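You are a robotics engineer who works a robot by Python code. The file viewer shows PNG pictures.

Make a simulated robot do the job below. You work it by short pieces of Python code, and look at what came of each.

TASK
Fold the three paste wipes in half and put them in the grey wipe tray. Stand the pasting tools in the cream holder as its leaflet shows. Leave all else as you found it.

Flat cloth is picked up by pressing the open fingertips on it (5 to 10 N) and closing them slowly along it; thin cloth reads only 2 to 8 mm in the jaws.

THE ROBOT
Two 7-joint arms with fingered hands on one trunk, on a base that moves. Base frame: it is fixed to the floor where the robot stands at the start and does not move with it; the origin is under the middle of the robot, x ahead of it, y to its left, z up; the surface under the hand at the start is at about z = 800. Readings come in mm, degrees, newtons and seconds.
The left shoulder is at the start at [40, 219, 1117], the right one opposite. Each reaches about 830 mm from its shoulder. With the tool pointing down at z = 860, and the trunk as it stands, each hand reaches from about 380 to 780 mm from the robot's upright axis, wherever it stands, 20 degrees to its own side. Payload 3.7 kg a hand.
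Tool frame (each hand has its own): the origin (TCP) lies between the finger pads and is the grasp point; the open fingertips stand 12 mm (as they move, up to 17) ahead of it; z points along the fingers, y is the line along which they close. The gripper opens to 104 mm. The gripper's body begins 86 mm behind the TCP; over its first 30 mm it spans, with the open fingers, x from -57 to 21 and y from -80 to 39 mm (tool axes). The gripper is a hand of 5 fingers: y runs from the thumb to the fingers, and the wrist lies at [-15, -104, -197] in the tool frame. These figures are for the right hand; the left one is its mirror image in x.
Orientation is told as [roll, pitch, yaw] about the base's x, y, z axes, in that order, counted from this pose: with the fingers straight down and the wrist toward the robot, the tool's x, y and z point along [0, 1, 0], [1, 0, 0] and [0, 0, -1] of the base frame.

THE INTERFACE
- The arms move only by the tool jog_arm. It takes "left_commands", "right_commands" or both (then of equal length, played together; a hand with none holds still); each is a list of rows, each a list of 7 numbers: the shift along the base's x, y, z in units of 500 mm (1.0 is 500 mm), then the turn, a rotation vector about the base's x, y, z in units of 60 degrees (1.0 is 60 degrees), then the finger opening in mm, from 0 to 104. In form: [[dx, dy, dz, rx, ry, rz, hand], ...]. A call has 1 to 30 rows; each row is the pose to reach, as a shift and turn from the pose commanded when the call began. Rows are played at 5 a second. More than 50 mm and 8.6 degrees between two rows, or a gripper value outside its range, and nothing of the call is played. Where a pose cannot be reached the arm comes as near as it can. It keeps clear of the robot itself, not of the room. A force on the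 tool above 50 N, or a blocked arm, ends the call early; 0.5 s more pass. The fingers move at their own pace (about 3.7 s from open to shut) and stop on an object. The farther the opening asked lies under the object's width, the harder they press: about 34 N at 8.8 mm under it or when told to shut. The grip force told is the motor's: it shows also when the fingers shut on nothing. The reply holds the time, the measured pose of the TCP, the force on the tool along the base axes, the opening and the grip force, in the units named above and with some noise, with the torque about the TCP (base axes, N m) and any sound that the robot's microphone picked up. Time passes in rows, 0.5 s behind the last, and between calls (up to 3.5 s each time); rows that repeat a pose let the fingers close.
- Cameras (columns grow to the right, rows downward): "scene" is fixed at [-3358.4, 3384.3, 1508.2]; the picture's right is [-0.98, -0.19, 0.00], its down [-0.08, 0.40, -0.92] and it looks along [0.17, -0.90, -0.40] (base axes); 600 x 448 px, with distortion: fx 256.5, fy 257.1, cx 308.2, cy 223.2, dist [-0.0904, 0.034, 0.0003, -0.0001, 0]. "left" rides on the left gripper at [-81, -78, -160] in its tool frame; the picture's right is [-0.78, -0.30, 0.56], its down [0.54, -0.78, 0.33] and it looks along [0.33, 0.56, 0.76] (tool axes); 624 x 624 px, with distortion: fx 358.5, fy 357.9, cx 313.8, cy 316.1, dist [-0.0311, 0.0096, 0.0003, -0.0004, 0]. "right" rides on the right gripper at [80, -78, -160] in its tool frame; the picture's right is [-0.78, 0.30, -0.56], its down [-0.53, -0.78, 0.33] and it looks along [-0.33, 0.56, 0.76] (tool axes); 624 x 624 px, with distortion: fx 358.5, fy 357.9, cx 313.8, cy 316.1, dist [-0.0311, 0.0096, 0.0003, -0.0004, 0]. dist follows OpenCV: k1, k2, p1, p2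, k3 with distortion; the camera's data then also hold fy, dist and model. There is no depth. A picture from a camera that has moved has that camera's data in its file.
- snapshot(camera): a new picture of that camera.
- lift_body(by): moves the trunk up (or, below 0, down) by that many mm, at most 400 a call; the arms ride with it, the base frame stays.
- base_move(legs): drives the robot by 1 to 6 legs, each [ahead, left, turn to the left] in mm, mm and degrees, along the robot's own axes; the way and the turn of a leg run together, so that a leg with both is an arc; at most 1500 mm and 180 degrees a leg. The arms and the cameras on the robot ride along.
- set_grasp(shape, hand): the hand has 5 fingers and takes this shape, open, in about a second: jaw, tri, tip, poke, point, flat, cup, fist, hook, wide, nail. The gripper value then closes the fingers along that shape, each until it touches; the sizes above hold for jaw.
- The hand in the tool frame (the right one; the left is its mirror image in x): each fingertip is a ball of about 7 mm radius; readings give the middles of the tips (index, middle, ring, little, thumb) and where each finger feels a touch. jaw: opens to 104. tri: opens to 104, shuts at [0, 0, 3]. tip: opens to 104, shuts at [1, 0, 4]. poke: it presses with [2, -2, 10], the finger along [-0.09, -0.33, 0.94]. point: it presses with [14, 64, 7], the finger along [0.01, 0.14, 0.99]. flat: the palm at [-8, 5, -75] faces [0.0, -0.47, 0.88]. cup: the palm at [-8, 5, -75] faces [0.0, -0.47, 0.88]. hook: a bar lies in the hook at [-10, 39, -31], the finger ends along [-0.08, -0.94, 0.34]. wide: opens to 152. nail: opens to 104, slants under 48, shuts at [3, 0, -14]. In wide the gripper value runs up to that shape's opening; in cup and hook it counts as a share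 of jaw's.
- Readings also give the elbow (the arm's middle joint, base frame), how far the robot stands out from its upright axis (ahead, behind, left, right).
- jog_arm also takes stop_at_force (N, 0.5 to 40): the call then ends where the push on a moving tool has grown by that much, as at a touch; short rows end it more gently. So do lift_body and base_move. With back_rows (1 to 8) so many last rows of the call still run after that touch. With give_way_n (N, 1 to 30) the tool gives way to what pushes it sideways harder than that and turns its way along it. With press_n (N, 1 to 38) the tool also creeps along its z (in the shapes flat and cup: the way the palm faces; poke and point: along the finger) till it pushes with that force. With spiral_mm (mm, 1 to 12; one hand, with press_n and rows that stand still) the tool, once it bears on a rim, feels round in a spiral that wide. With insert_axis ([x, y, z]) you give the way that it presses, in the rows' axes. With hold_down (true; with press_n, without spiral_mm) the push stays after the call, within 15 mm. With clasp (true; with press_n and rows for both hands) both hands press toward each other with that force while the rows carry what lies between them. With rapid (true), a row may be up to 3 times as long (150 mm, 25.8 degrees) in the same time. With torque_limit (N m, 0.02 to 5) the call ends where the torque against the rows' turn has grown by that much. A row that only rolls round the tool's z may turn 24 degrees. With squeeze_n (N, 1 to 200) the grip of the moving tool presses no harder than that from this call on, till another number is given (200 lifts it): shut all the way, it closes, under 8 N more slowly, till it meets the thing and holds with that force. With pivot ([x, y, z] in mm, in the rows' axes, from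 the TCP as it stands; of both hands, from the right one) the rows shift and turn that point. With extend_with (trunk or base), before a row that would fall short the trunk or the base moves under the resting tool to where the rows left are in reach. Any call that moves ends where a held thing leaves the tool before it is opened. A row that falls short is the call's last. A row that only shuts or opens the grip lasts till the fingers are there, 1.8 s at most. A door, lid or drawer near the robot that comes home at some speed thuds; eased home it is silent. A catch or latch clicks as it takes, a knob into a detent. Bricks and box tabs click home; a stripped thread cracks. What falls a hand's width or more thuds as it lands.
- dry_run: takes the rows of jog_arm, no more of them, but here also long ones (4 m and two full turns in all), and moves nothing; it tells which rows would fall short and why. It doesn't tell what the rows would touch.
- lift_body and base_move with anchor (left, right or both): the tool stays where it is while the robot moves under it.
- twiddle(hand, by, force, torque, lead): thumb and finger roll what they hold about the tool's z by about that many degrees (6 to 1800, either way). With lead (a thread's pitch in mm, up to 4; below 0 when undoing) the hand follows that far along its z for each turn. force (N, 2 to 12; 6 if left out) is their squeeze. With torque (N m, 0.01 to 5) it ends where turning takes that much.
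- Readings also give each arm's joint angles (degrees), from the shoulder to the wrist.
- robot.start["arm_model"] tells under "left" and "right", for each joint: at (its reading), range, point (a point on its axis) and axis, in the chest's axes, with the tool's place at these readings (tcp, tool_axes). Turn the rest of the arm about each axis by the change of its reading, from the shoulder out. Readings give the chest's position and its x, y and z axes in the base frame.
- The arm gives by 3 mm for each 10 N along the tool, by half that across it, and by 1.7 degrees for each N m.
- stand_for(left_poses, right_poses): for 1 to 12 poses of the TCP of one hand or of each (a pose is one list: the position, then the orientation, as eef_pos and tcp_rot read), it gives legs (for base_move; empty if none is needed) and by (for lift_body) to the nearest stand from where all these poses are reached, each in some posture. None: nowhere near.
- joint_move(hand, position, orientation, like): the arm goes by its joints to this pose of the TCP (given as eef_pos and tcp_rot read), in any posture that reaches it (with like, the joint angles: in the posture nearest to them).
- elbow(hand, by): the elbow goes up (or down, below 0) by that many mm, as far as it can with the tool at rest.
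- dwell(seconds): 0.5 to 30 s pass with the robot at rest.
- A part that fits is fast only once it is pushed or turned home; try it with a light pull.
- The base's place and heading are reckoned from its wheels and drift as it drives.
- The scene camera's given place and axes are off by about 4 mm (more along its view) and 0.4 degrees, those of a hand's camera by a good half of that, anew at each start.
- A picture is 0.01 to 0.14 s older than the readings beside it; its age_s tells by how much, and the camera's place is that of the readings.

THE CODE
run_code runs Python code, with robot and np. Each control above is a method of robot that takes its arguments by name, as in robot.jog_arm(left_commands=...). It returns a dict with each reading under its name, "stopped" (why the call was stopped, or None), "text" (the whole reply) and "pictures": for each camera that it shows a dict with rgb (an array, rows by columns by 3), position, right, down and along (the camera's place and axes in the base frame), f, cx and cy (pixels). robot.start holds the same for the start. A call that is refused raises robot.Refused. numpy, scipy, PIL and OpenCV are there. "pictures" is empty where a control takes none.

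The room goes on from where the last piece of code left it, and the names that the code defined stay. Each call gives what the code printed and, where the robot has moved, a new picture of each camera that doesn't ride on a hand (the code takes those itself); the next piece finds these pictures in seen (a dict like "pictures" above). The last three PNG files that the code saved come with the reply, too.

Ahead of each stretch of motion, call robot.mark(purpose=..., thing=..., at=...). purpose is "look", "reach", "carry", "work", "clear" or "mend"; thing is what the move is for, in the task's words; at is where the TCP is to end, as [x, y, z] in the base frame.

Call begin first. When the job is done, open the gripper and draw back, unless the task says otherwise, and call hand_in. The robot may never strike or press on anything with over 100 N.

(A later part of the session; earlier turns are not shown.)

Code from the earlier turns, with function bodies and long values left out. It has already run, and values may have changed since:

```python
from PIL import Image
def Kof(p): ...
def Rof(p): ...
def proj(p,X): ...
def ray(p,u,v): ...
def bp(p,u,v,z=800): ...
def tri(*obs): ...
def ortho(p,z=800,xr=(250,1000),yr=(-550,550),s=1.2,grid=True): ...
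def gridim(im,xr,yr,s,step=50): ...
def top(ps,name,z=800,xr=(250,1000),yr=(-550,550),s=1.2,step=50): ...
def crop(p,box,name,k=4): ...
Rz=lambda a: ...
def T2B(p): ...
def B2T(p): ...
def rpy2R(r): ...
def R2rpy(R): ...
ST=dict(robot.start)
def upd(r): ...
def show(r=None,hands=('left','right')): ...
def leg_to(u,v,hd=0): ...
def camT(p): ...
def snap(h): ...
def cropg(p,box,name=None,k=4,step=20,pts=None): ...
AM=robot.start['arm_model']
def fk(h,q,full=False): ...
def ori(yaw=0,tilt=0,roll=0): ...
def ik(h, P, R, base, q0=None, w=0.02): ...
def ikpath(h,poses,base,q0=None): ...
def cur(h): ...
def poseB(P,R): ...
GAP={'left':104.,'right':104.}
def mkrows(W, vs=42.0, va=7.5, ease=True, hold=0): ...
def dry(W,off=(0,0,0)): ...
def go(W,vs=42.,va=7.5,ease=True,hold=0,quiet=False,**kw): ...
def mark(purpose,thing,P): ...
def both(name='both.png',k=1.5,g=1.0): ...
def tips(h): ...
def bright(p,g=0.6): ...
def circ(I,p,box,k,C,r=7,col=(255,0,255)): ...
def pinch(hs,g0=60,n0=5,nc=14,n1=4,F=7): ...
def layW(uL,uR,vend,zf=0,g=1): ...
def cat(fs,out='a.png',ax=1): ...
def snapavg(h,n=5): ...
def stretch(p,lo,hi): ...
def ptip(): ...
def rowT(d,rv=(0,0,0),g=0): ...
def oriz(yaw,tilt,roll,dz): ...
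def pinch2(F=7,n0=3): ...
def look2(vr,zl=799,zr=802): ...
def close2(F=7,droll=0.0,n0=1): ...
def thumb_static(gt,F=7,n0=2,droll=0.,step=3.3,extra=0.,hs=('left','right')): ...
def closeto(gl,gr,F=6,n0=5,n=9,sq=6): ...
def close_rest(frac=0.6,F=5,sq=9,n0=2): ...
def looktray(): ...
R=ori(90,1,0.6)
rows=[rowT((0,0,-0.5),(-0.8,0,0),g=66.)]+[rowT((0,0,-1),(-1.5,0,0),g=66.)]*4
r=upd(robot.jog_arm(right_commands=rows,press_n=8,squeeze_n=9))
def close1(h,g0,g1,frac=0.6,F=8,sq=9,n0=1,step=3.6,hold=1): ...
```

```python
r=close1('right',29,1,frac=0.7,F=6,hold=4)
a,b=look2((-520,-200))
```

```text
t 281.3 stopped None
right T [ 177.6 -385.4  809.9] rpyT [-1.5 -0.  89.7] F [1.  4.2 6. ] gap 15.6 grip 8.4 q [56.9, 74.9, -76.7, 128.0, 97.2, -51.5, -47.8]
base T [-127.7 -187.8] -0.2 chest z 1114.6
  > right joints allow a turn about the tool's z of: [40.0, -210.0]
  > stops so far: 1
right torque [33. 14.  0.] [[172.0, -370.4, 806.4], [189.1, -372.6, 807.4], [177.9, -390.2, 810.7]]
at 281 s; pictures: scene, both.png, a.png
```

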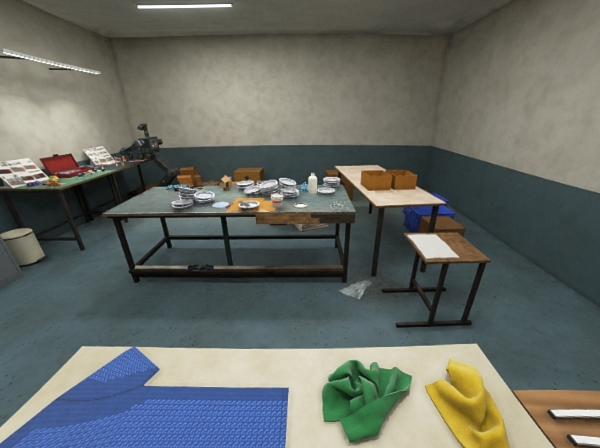

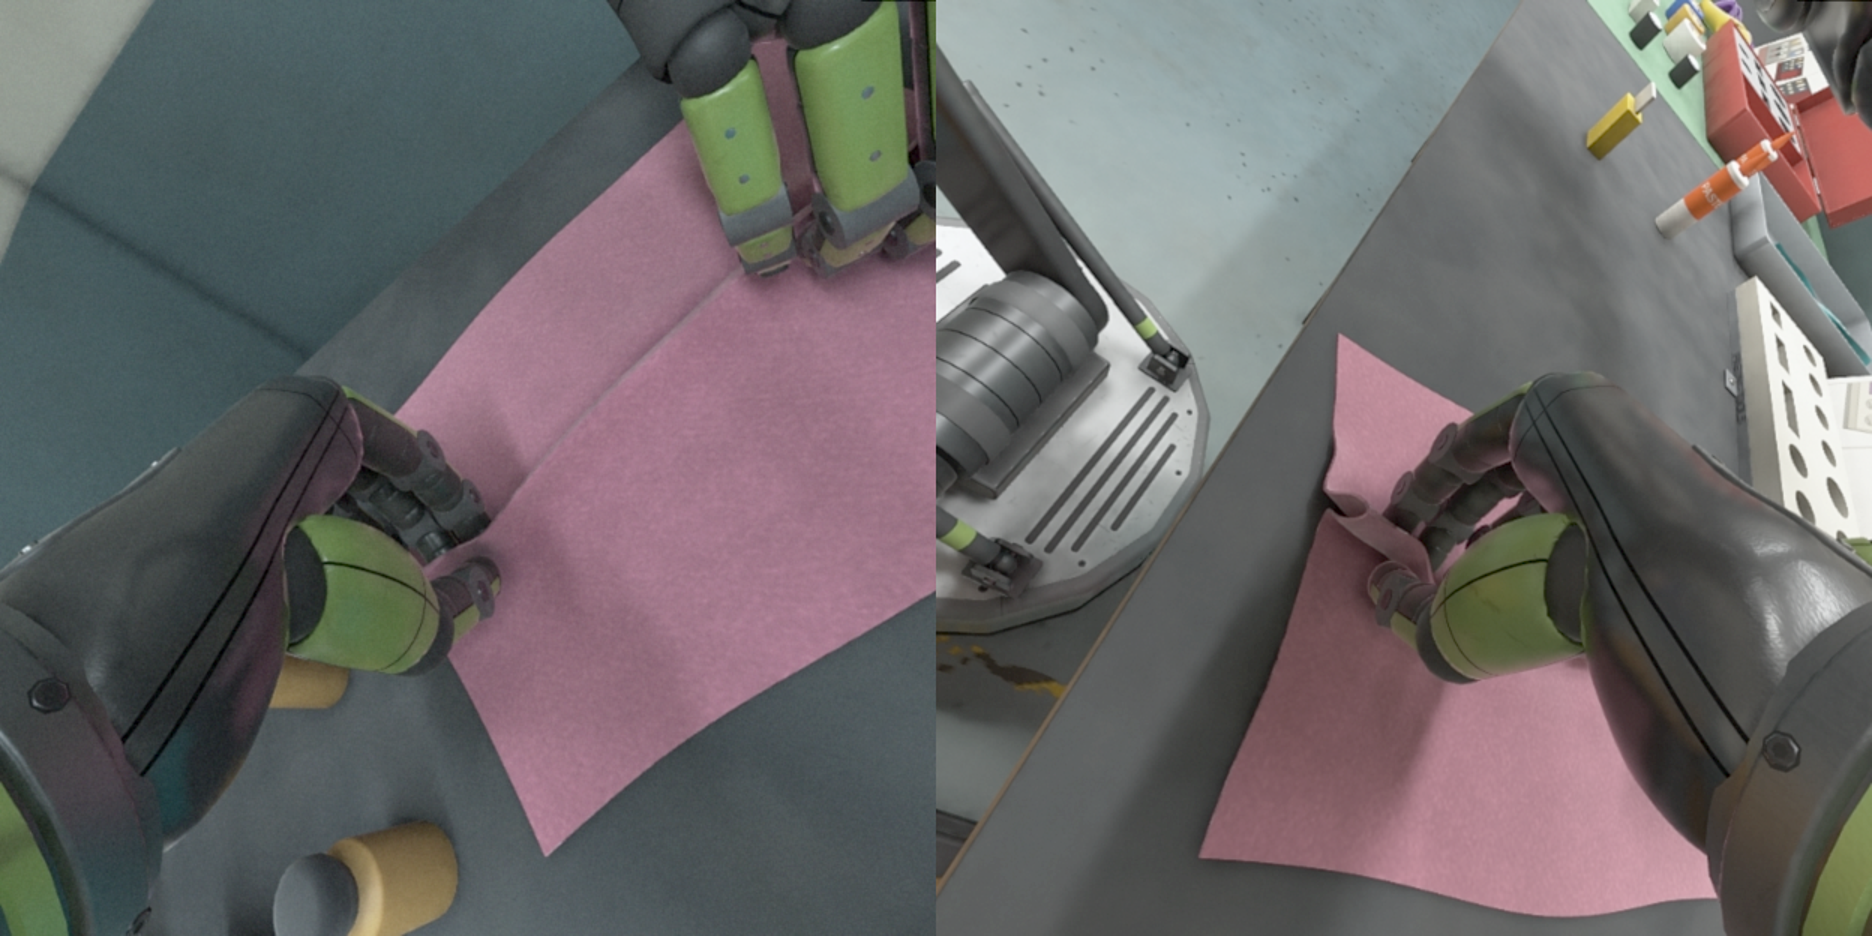

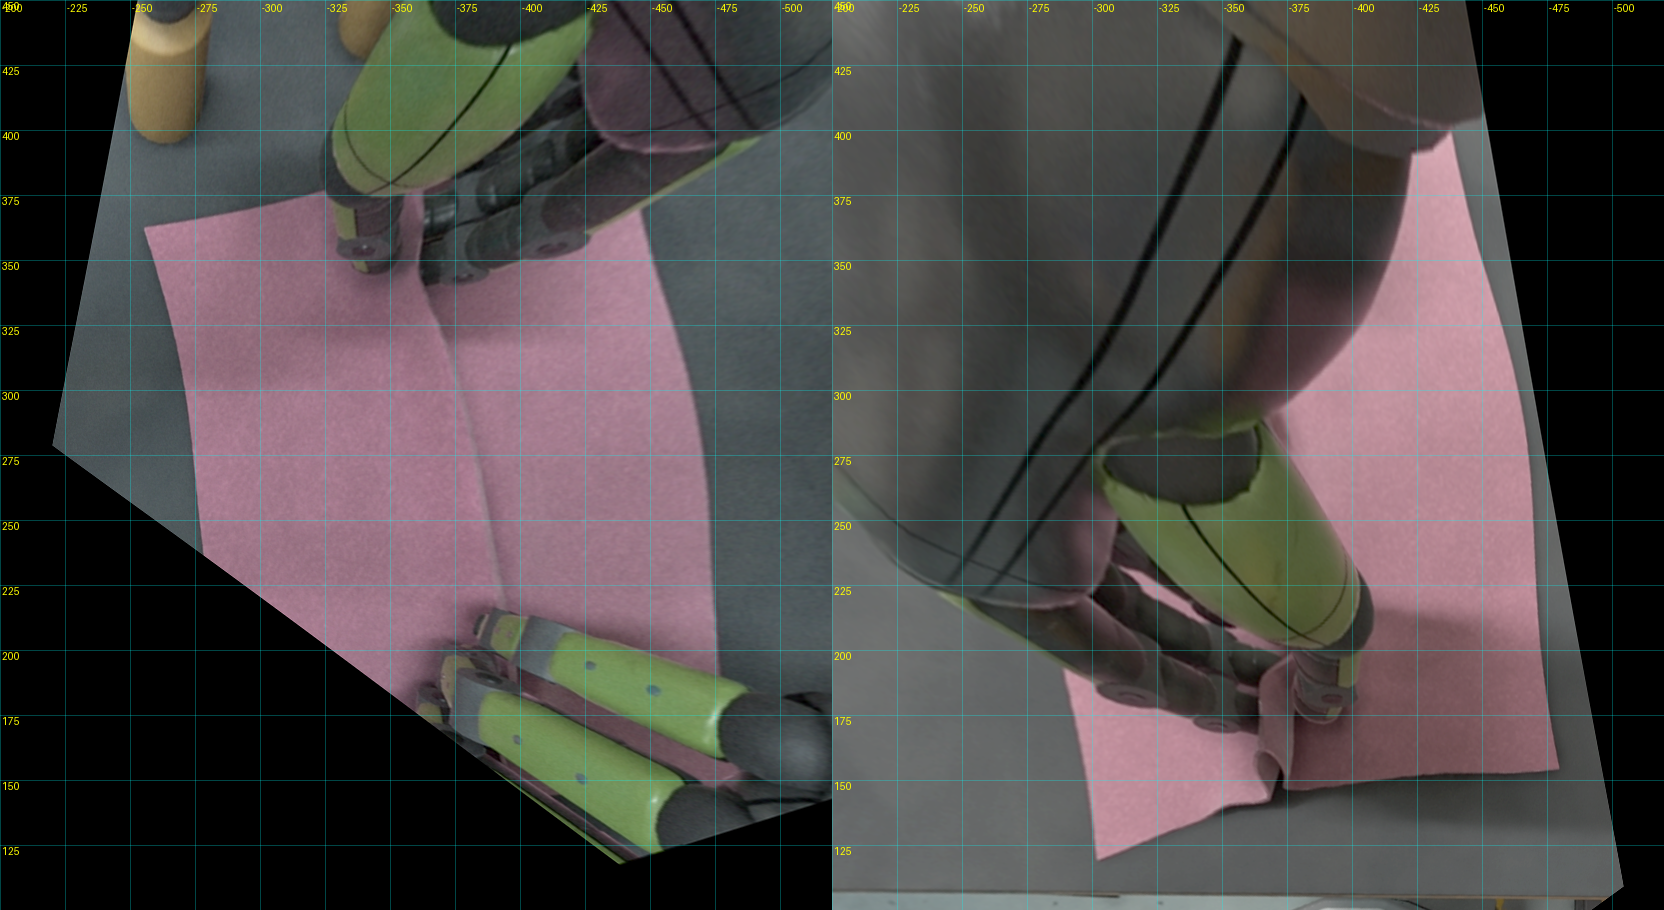

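```python
W={'left':[((347,-345,840),ori(-90,2,-0.3),1),((349,-355,930),ori(-90,6,0),1),((350,-350,1060),ori(-90,10,0),1)],
   'right':[((177,-378,840),ori(90,2,0),1),((176,-358,930),ori(90,3,0),1),((177,-350,1060),ori(90,5,0),1)]}
dry(W)
```

```text
every row is in reach
left fingertips at the last pose, as now bent (base frame): [[405.0, -294.0, 1055.0], [422.0, -290.0, 1058.0], [436.0, -286.0, 1064.0], [450.0, -284.0, 1078.0], [407.0, -279.0, 1059.0]]
right fingertips at the last pose, as now bent (base frame): [[230.0, -301.0, 1053.0], [247.0, -300.0, 1055.0], [264.0, -298.0, 1058.0], [277.0, -294.0, 1072.0], [239.0, -319.0, 1057.0]]
at 281 s; pictures: scene
```

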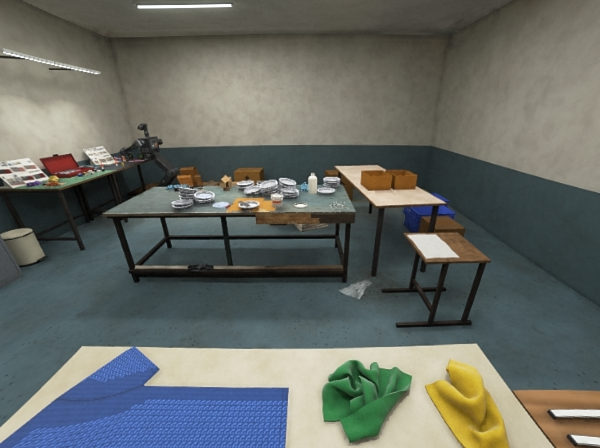

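```python
print(np.array(AM['right']['range']).tolist())
b0=(-128,-188,0,1114); b1=(30,106,0,1114)
q=ikpath('right',[((177,-378,840),ori(90,2,0)),((176,-358,930),ori(90,3,0)),((177,-350,1060),ori(90,5,0))],b0)
q=ikpath('right',[((335,-56,1060),ori(90,5,0)),((370,60,1060),ori(90,6,0)),((410,180,1060),ori(90,7,0)),((470,300,1040),ori(90,9,2)),((518,358,965),ori(90,10,4)),((518,332,870),ori(90,10,9)),((518,260,852),ori(90,10,15))],b1,q)
q=ikpath('left',[((350,-350,1060),ori(-90,10,0))],b0)
q=ikpath('left',[((508,-56,1060),ori(-90,10,0)),((543,60,1060),ori(-90,12,0)),((583,180,1060),ori(-90,14,0)),((643,300,1040),ori(-90,18,2)),((692,358,965),ori(-90,20,4)),((692,332,870),ori(-90,20,9)),((692,260,852),ori(-90,20,15))],b1,q)
```

```text
[[-66.0, 170.0], [-23.0, 147.0], [-147.0, 147.0], [2.0, 144.0], [-164.0, 164.0], [-115.0, 115.0], [-172.0, 172.0]]
right [ 177 -378  840] err 0.0 [ 60.  75. -74. 130. 100. -55. -45.] elbow [  -0. -708. 1070.]
right [ 176 -358  930] err 0.0 [ 72.  73. -67. 134. 107. -65. -34.] elbow [  18. -704. 1088.]
right [ 177 -350 1060] err 0.0 [ 90.  66. -58. 128. 122. -79. -23.] elbow [  55. -688. 1127.]
right [ 335  -56 1060] err 0.0 [ 90.  66. -58. 128. 122. -79. -23.] elbow [ 213. -394. 1127.]
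right [ 370   60 1060] err 0.0 [ 95.  42. -66. 121. 108. -74.  -9.] elbow [ 314. -311. 1146.]
right [ 410  180 1060] err 0.0 [ 98.  20. -72. 104.  99. -70.  -5.] elbow [ 369. -201. 1165.]
right [ 470  300 1040] err 0.0 [ 97.  -1. -77.  77.  94. -65. -14.] elbow [ 382.  -86. 1159.]
right [518 358 965] err 0.0 [ 89. -13. -80.  56.  92. -57. -28.] elbow [ 373.  -22. 1115.]
right [518 332 870] err 0.0 [ 77.  -5. -83.  65.  88. -46. -31.] elbow [ 375.  -67. 1047.]
right [518 260 852] err 0.0 [ 71.  11. -81.  78.  90. -42. -38.] elbow [ 367. -151. 1015.]
left [ 350 -350 1060] err 0.0 [ 92.  -2. -65.  70.  87. -77. -22.] elbow [ 225.    1. 1137.]
left [ 508  -56 1060] err 0.0 [ 92.  -2. -65.  70.  87. -77. -22.] elbow [ 383.  295. 1137.]
left [ 543   60 1060] err 0.0 [ 89.  14. -61.  79.  90. -80. -30.] elbow [ 380.  386. 1120.]
left [ 583  180 1060] err 0.0 [ 87.  27. -56.  77.  95. -84. -45.] elbow [ 359.  454. 1110.]
left [ 643  300 1040] err 0.0 [ 86.  33. -55.  61.  95. -87. -67.] elbow [ 344.  483. 1109.]
left [692 358 965] err 0.0 [ 83.  29. -56.  42.  93. -82. -86.] elbow [ 352.  468. 1093.]
left [692 332 870] err 0.0 [ 74.  28. -60.  48.  88. -72. -82.] elbow [ 347.  462. 1047.]
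left [692 260 852] err 0.0 [ 75.  21. -66.  52.  79. -68. -69.] elbow [ 362.  424. 1042.]
at 281 s; pictures: none, as the robot has not moved
```

```python
mark('work','pink paste wipe',(350,-350,1060))
go(W,vs=26)
a,b=look2((-520,-200))
```

```text
t 284.5 stopped None
left T [ 350.2 -350.  1058. ] rpyT [  9.7  -0.5 -90.2] F [ 0.5 -0.6  0.2] gap 10.9 grip 9.5 q [90.9, -1.3, -62.9, 72.5, 85.4, -77.5, -20.4]
right T [ 177.9 -352.4 1056.9] rpyT [-4.   0.7 89.8] F [ 0.   0.6 -0.6] gap 7.8 grip 9.3 q [89.4, 64.8, -56.3, 128.3, 121.4, -80.4, -21.7]
base T [-127.7 -187.8] -0.2 chest z 1114.3
  > left joints allow a turn about the tool's z of: [50.0, -100.0]
  > right joints allow a turn about the tool's z of: [40.0, -170.0]
  > stops so far: 1
at 285 s; pictures: scene, both.png, a.png
```

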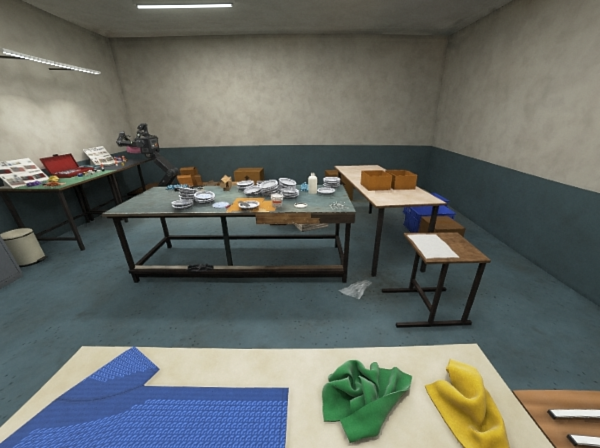

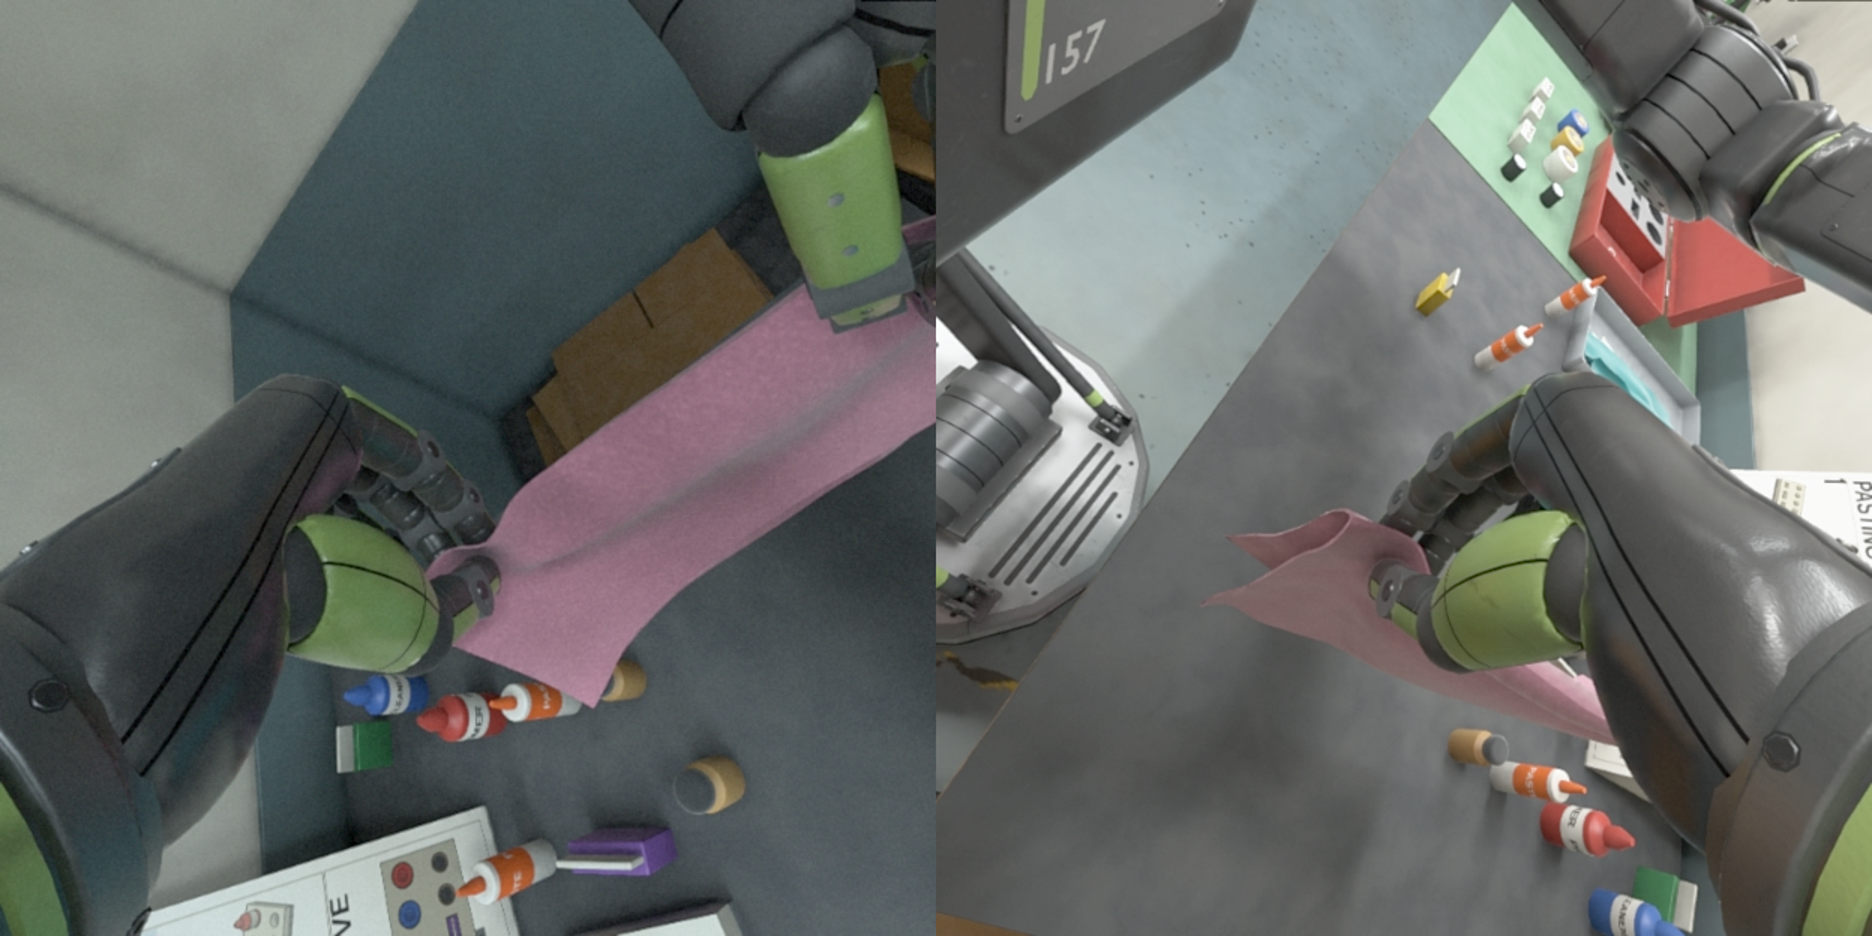

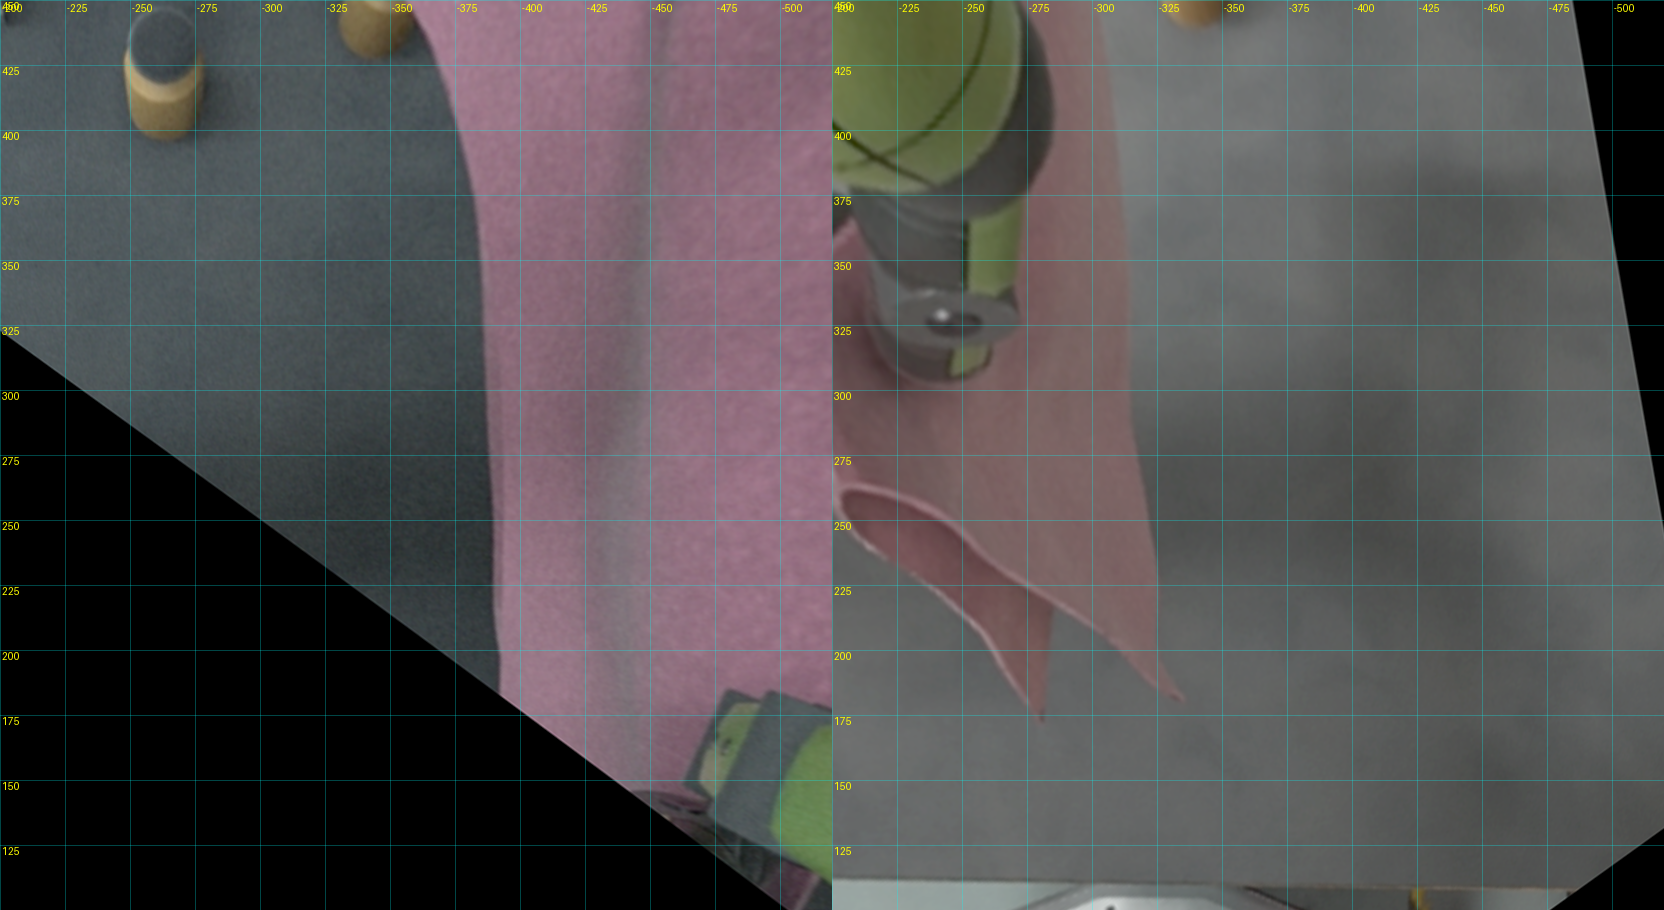

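```python
L50,R50=snapavg('left',4),snapavg('right',4)
mark('carry','pink paste wipe',(508,-56,1058))
r=upd(robot.base_move(legs=[leg_to(30,106)])); show(r)
L51,R51=snapavg('left',4),snapavg('right',4)
Image.fromarray(np.hstack([bright(L51,.7)['rgb'],bright(R51,.7)['rgb']])).resize((1872,936),Image.BICUBIC).save('both.png')
```

```text
t 287.5 stopped None
left T [ 510.1  -57.  1058.1] rpyT [  9.8  -0.7 -90. ] F [ 0.2 -0.5  0.5] gap 10.9 grip 9.1 q [90.9, -1.3, -62.8, 72.7, 85.4, -77.3, -20.4]
right T [ 337.3  -60.2 1056.9] rpyT [-4.1  0.5 90. ] F [-0.  -0.2 -0.9] gap 6.6 grip 9.0 q [89.2, 65.1, -56.2, 128.4, 121.5, -80.2, -21.8]
base T [ 31.6 103.1] -0.3 chest z 1114.2
  > stops so far: 1
at 289 s; pictures: scene, both.png
```

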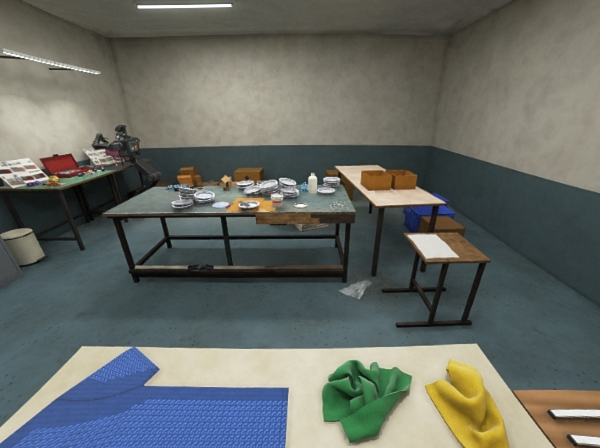

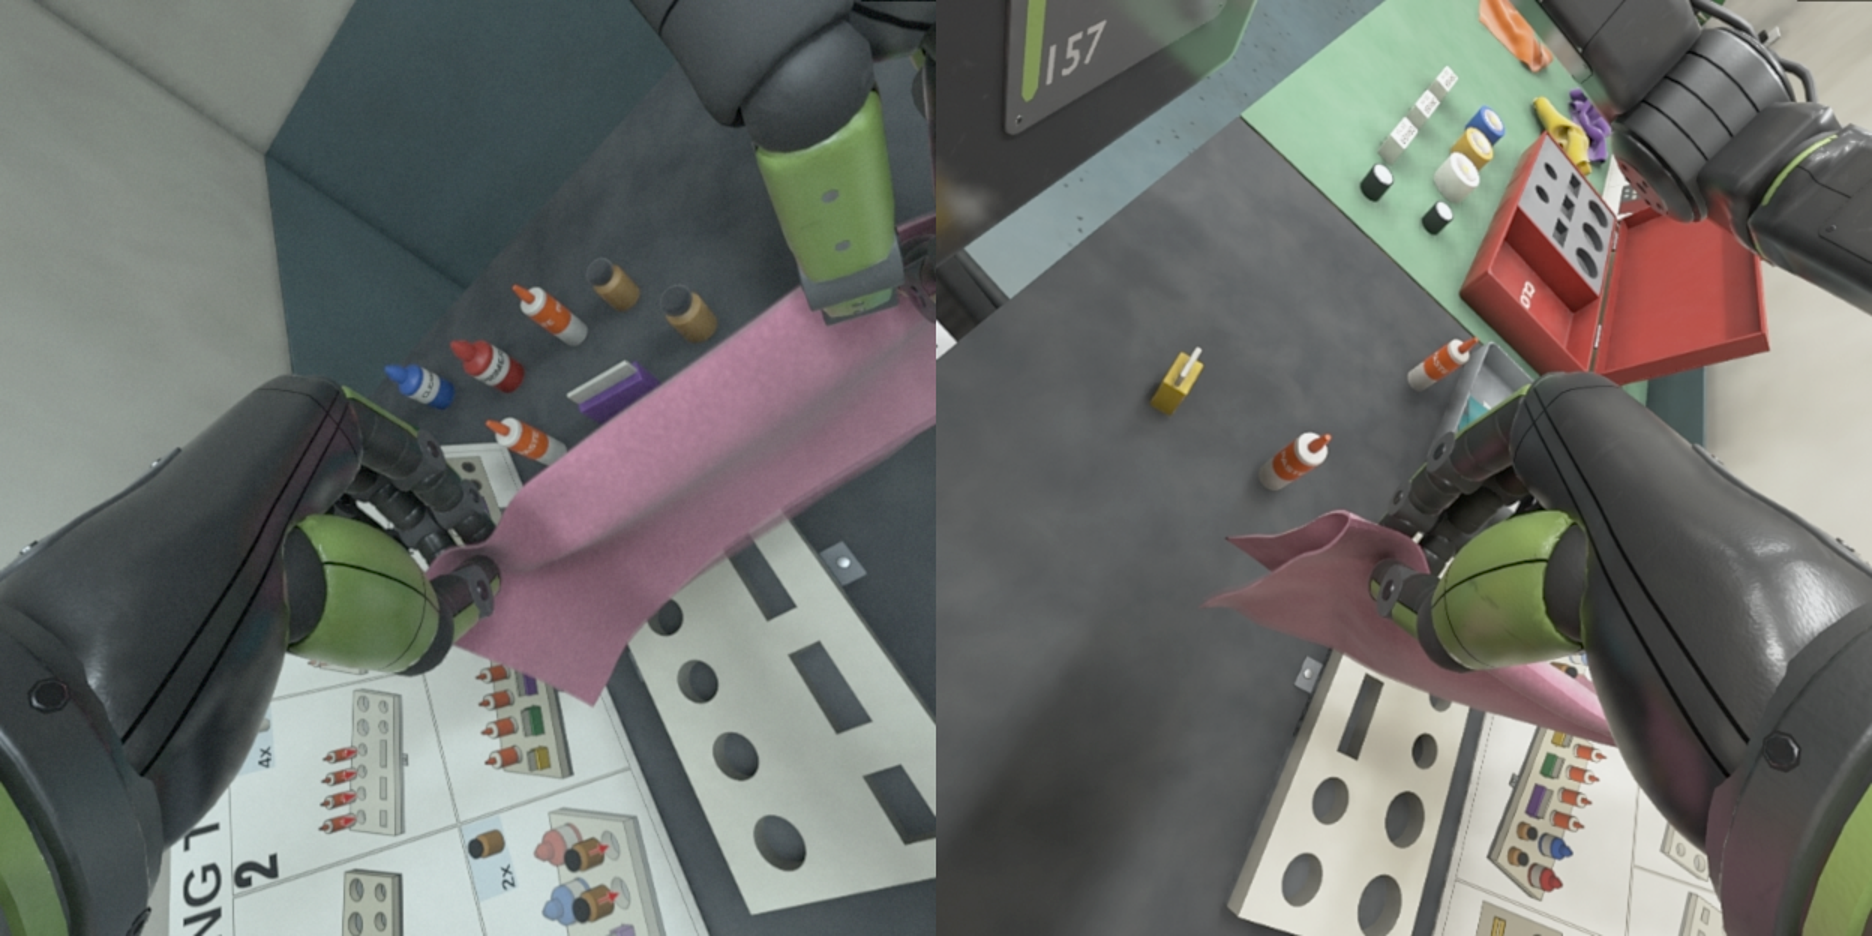

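```python
mark('carry','pink paste wipe',(692,362,960))
W={'left':[((543,60,1055),ori(-90,12,0),1),((583,190,1050),ori(-90,14,0),1),((660,310,1025),ori(-90,18,2),1),((692,362,960),ori(-90,20,4),1)],
   'right':[((370,58,1055),ori(90,6,0),1),((410,188,1050),ori(90,7,0),1),((487,308,1027),ori(90,9,2),1),((518,360,963),ori(90,10,4),1)]}
go(W,vs=36)
a,b=looktray()
```

```text
t 292.7 stopped None
left T [692.4 362.2 960.1] rpyT [ 20.    3.7 -88.5] F [ 0.2 -0.3  0.2] gap 10.9 grip 9.2 q [81.0, 31.7, -53.2, 47.0, 91.4, -83.1, -84.6]
right T [518.1 359.9 962.6] rpyT [-10.   -3.9  90.5] F [ 0.1  0.6 -0.4] gap 6.6 grip 8.8 q [93.8, -12.5, -87.6, 57.6, 99.4, -51.7, -25.8]
base T [ 31.5 103.1] -0.3 chest z 1114.4
  > left joints allow a turn about the tool's z of: [20.0, -70.0]
  > right joints allow a turn about the tool's z of: [80.0, -20.0]
  > stops so far: 1
at 294 s; pictures: scene, both.png, a.png
```

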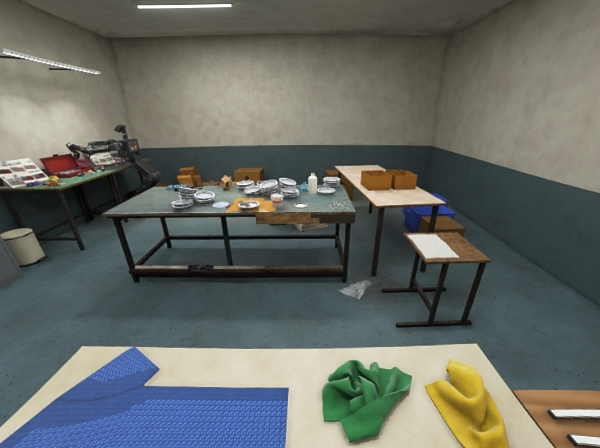

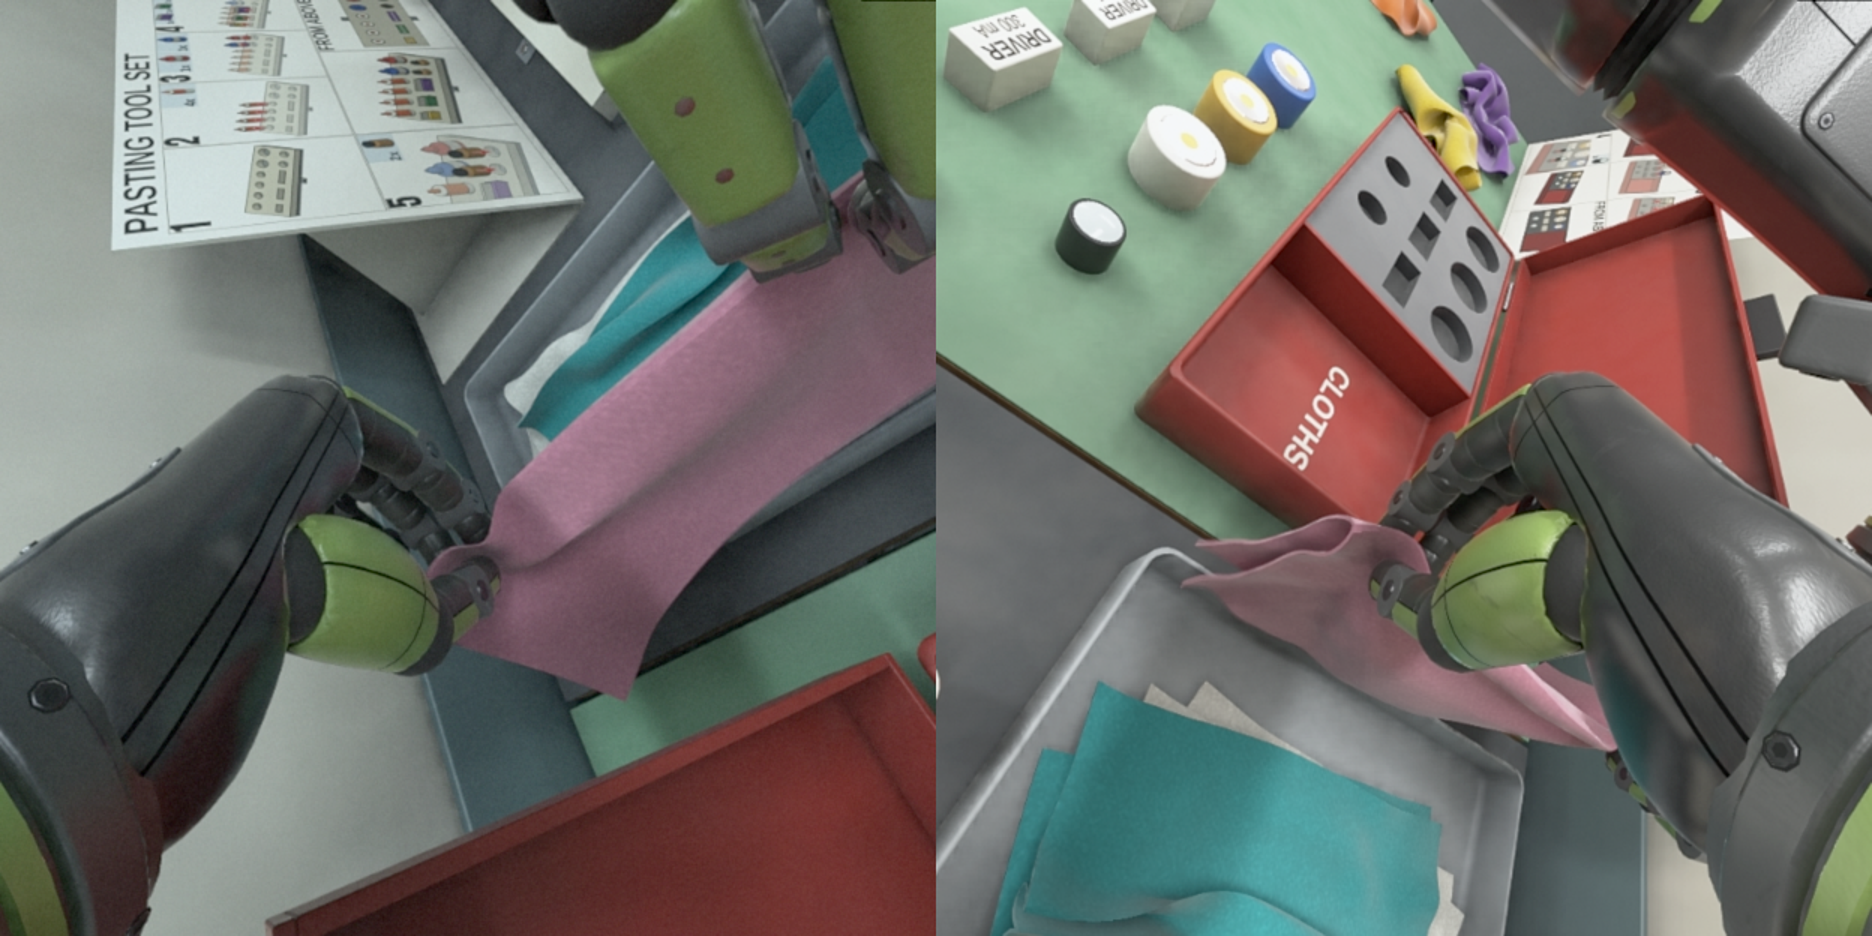

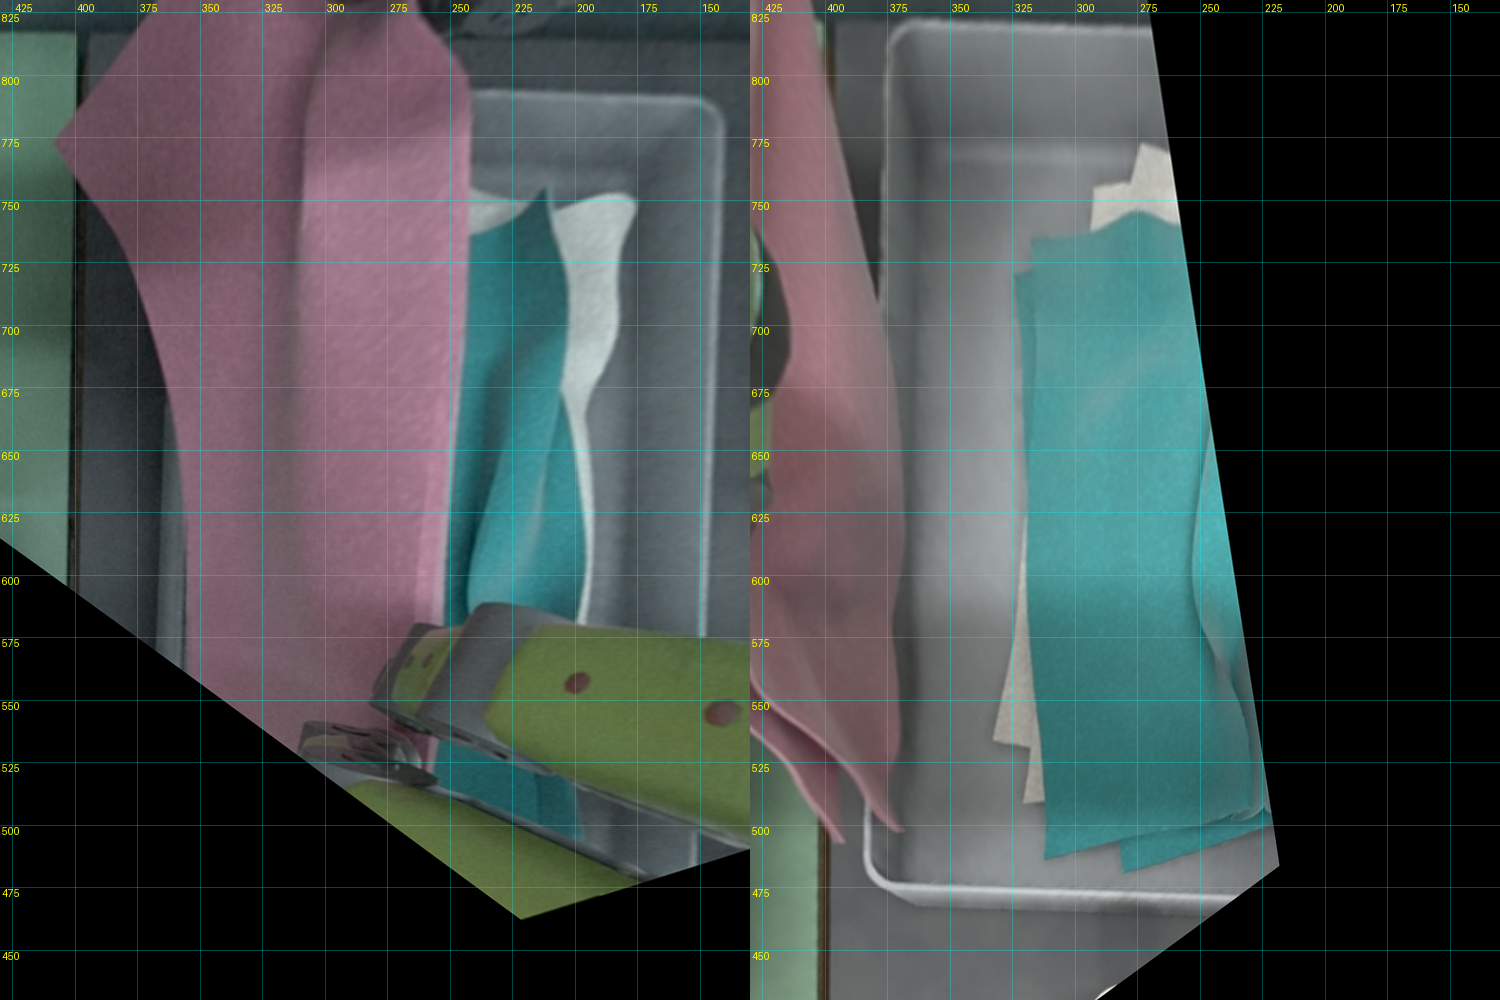

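```python
top(bright(a,.7),'a.png',z=833,xr=(430,830),yr=(130,430),s=2.5,step=25);top(bright(b,.7),'b.png',z=835,xr=(430,830),yr=(130,430),s=2.5,step=25); cat(['a.png','b.png'])
for z in (850,865,880): print(z,bp(a,626/1.5,697/1.5,z).round(), bp(b,(1183-936)/1.5,586/1.5,z).round(), bp(b,(1196-936)/1.5,543/1.5,z).round(), bp(b,(1615-936)/1.5,748/1.5,z).round())
```

```text
850 [741. 411. 850.] [488. 357. 850.] [483. 378. 850.] [899. 423. 850.]
865 [729. 412. 865.] [483. 351. 865.] [479. 371. 865.] [869. 414. 865.]
880 [718. 413. 880.] [479. 346. 880.] [474. 365. 880.] [840. 405. 880.]
at 294 s; pictures: a.png
```

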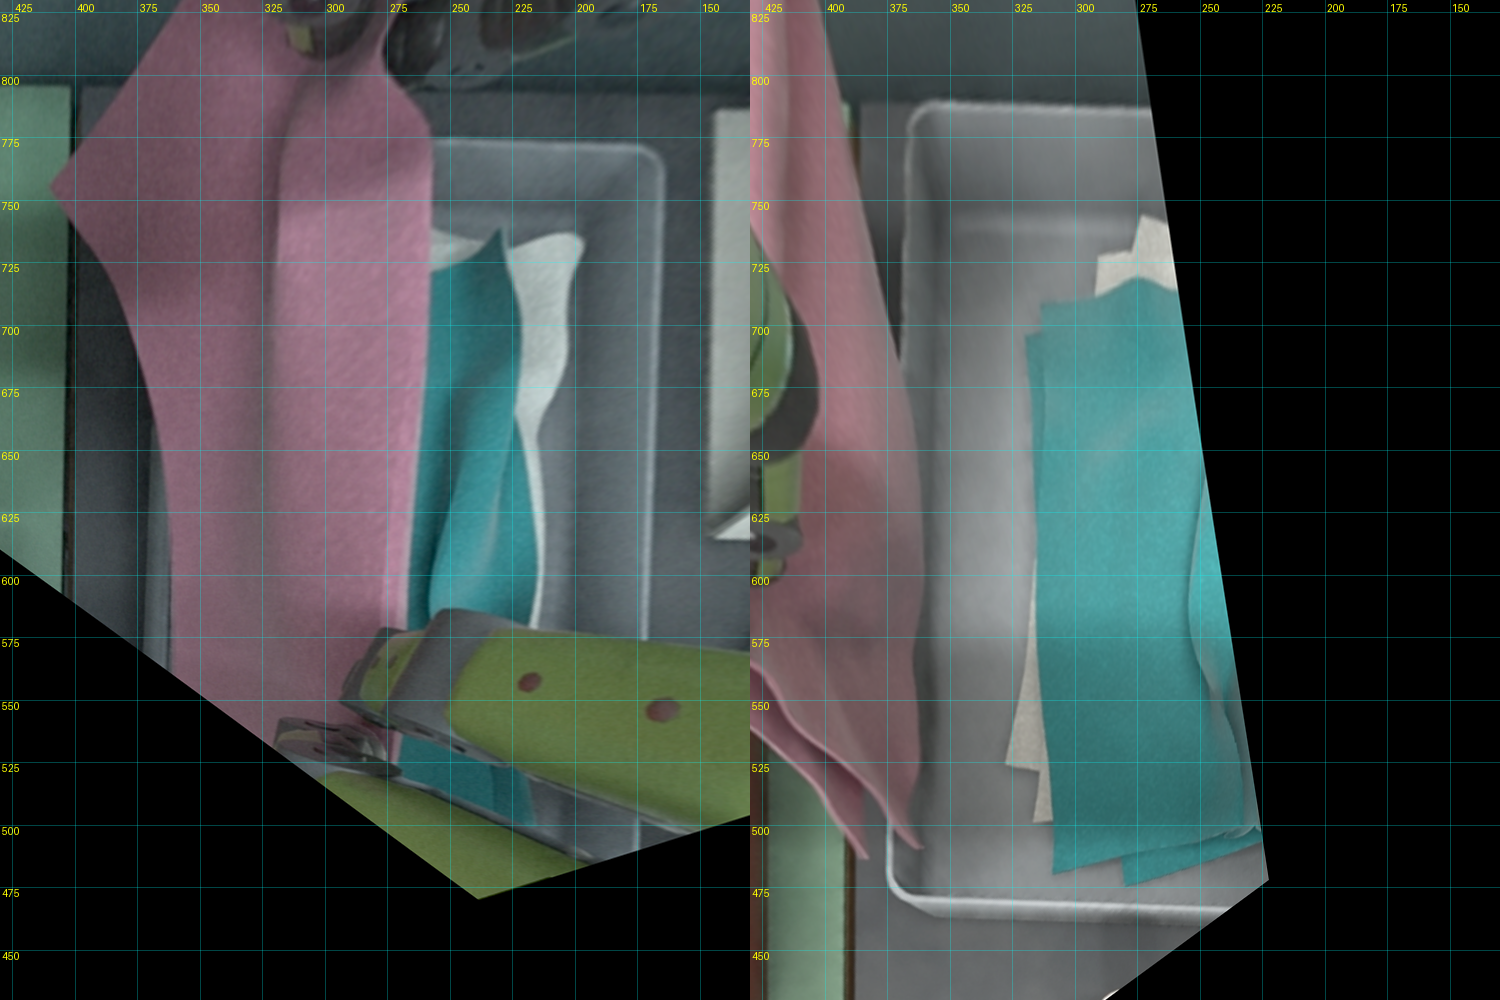

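```python
mark('carry','pink paste wipe',(694,334,886))
pl=[(354,925,5),(345,905,6),(334,886,7)]
W={'left':[((695,v,z),ori(-90,20,ro),1) for v,z,ro in pl],'right':[((521,v+2,z+2),ori(90,10,ro),1) for v,z,ro in pl]}
go(W,vs=14)
a,b=looktray()
```

```text
t 295.7 stopped None
left T [694.5 333.5 885.4] rpyT [ 20.1   6.4 -87.6] F [ 0.3 -0.7  0.4] gap 10.9 grip 9.1 q [73.4, 29.8, -54.8, 50.9, 86.9, -75.1, -82.3]
right T [521.2 335.8 887.9] rpyT [-9.9 -6.7 91.5] F [ 0.7  0.7 -0.7] gap 6.6 grip 8.5 q [85.3, -6.2, -91.4, 64.2, 96.1, -43.2, -28.4]
base T [ 31.5 103.1] -0.3 chest z 1115.1
  > left joints allow a turn about the tool's z of: [20.0, -70.0]
  > right joints allow a turn about the tool's z of: [10.0, -30.0]
  > stops so far: 1
at 296 s; pictures: scene, both.png, a.png
```

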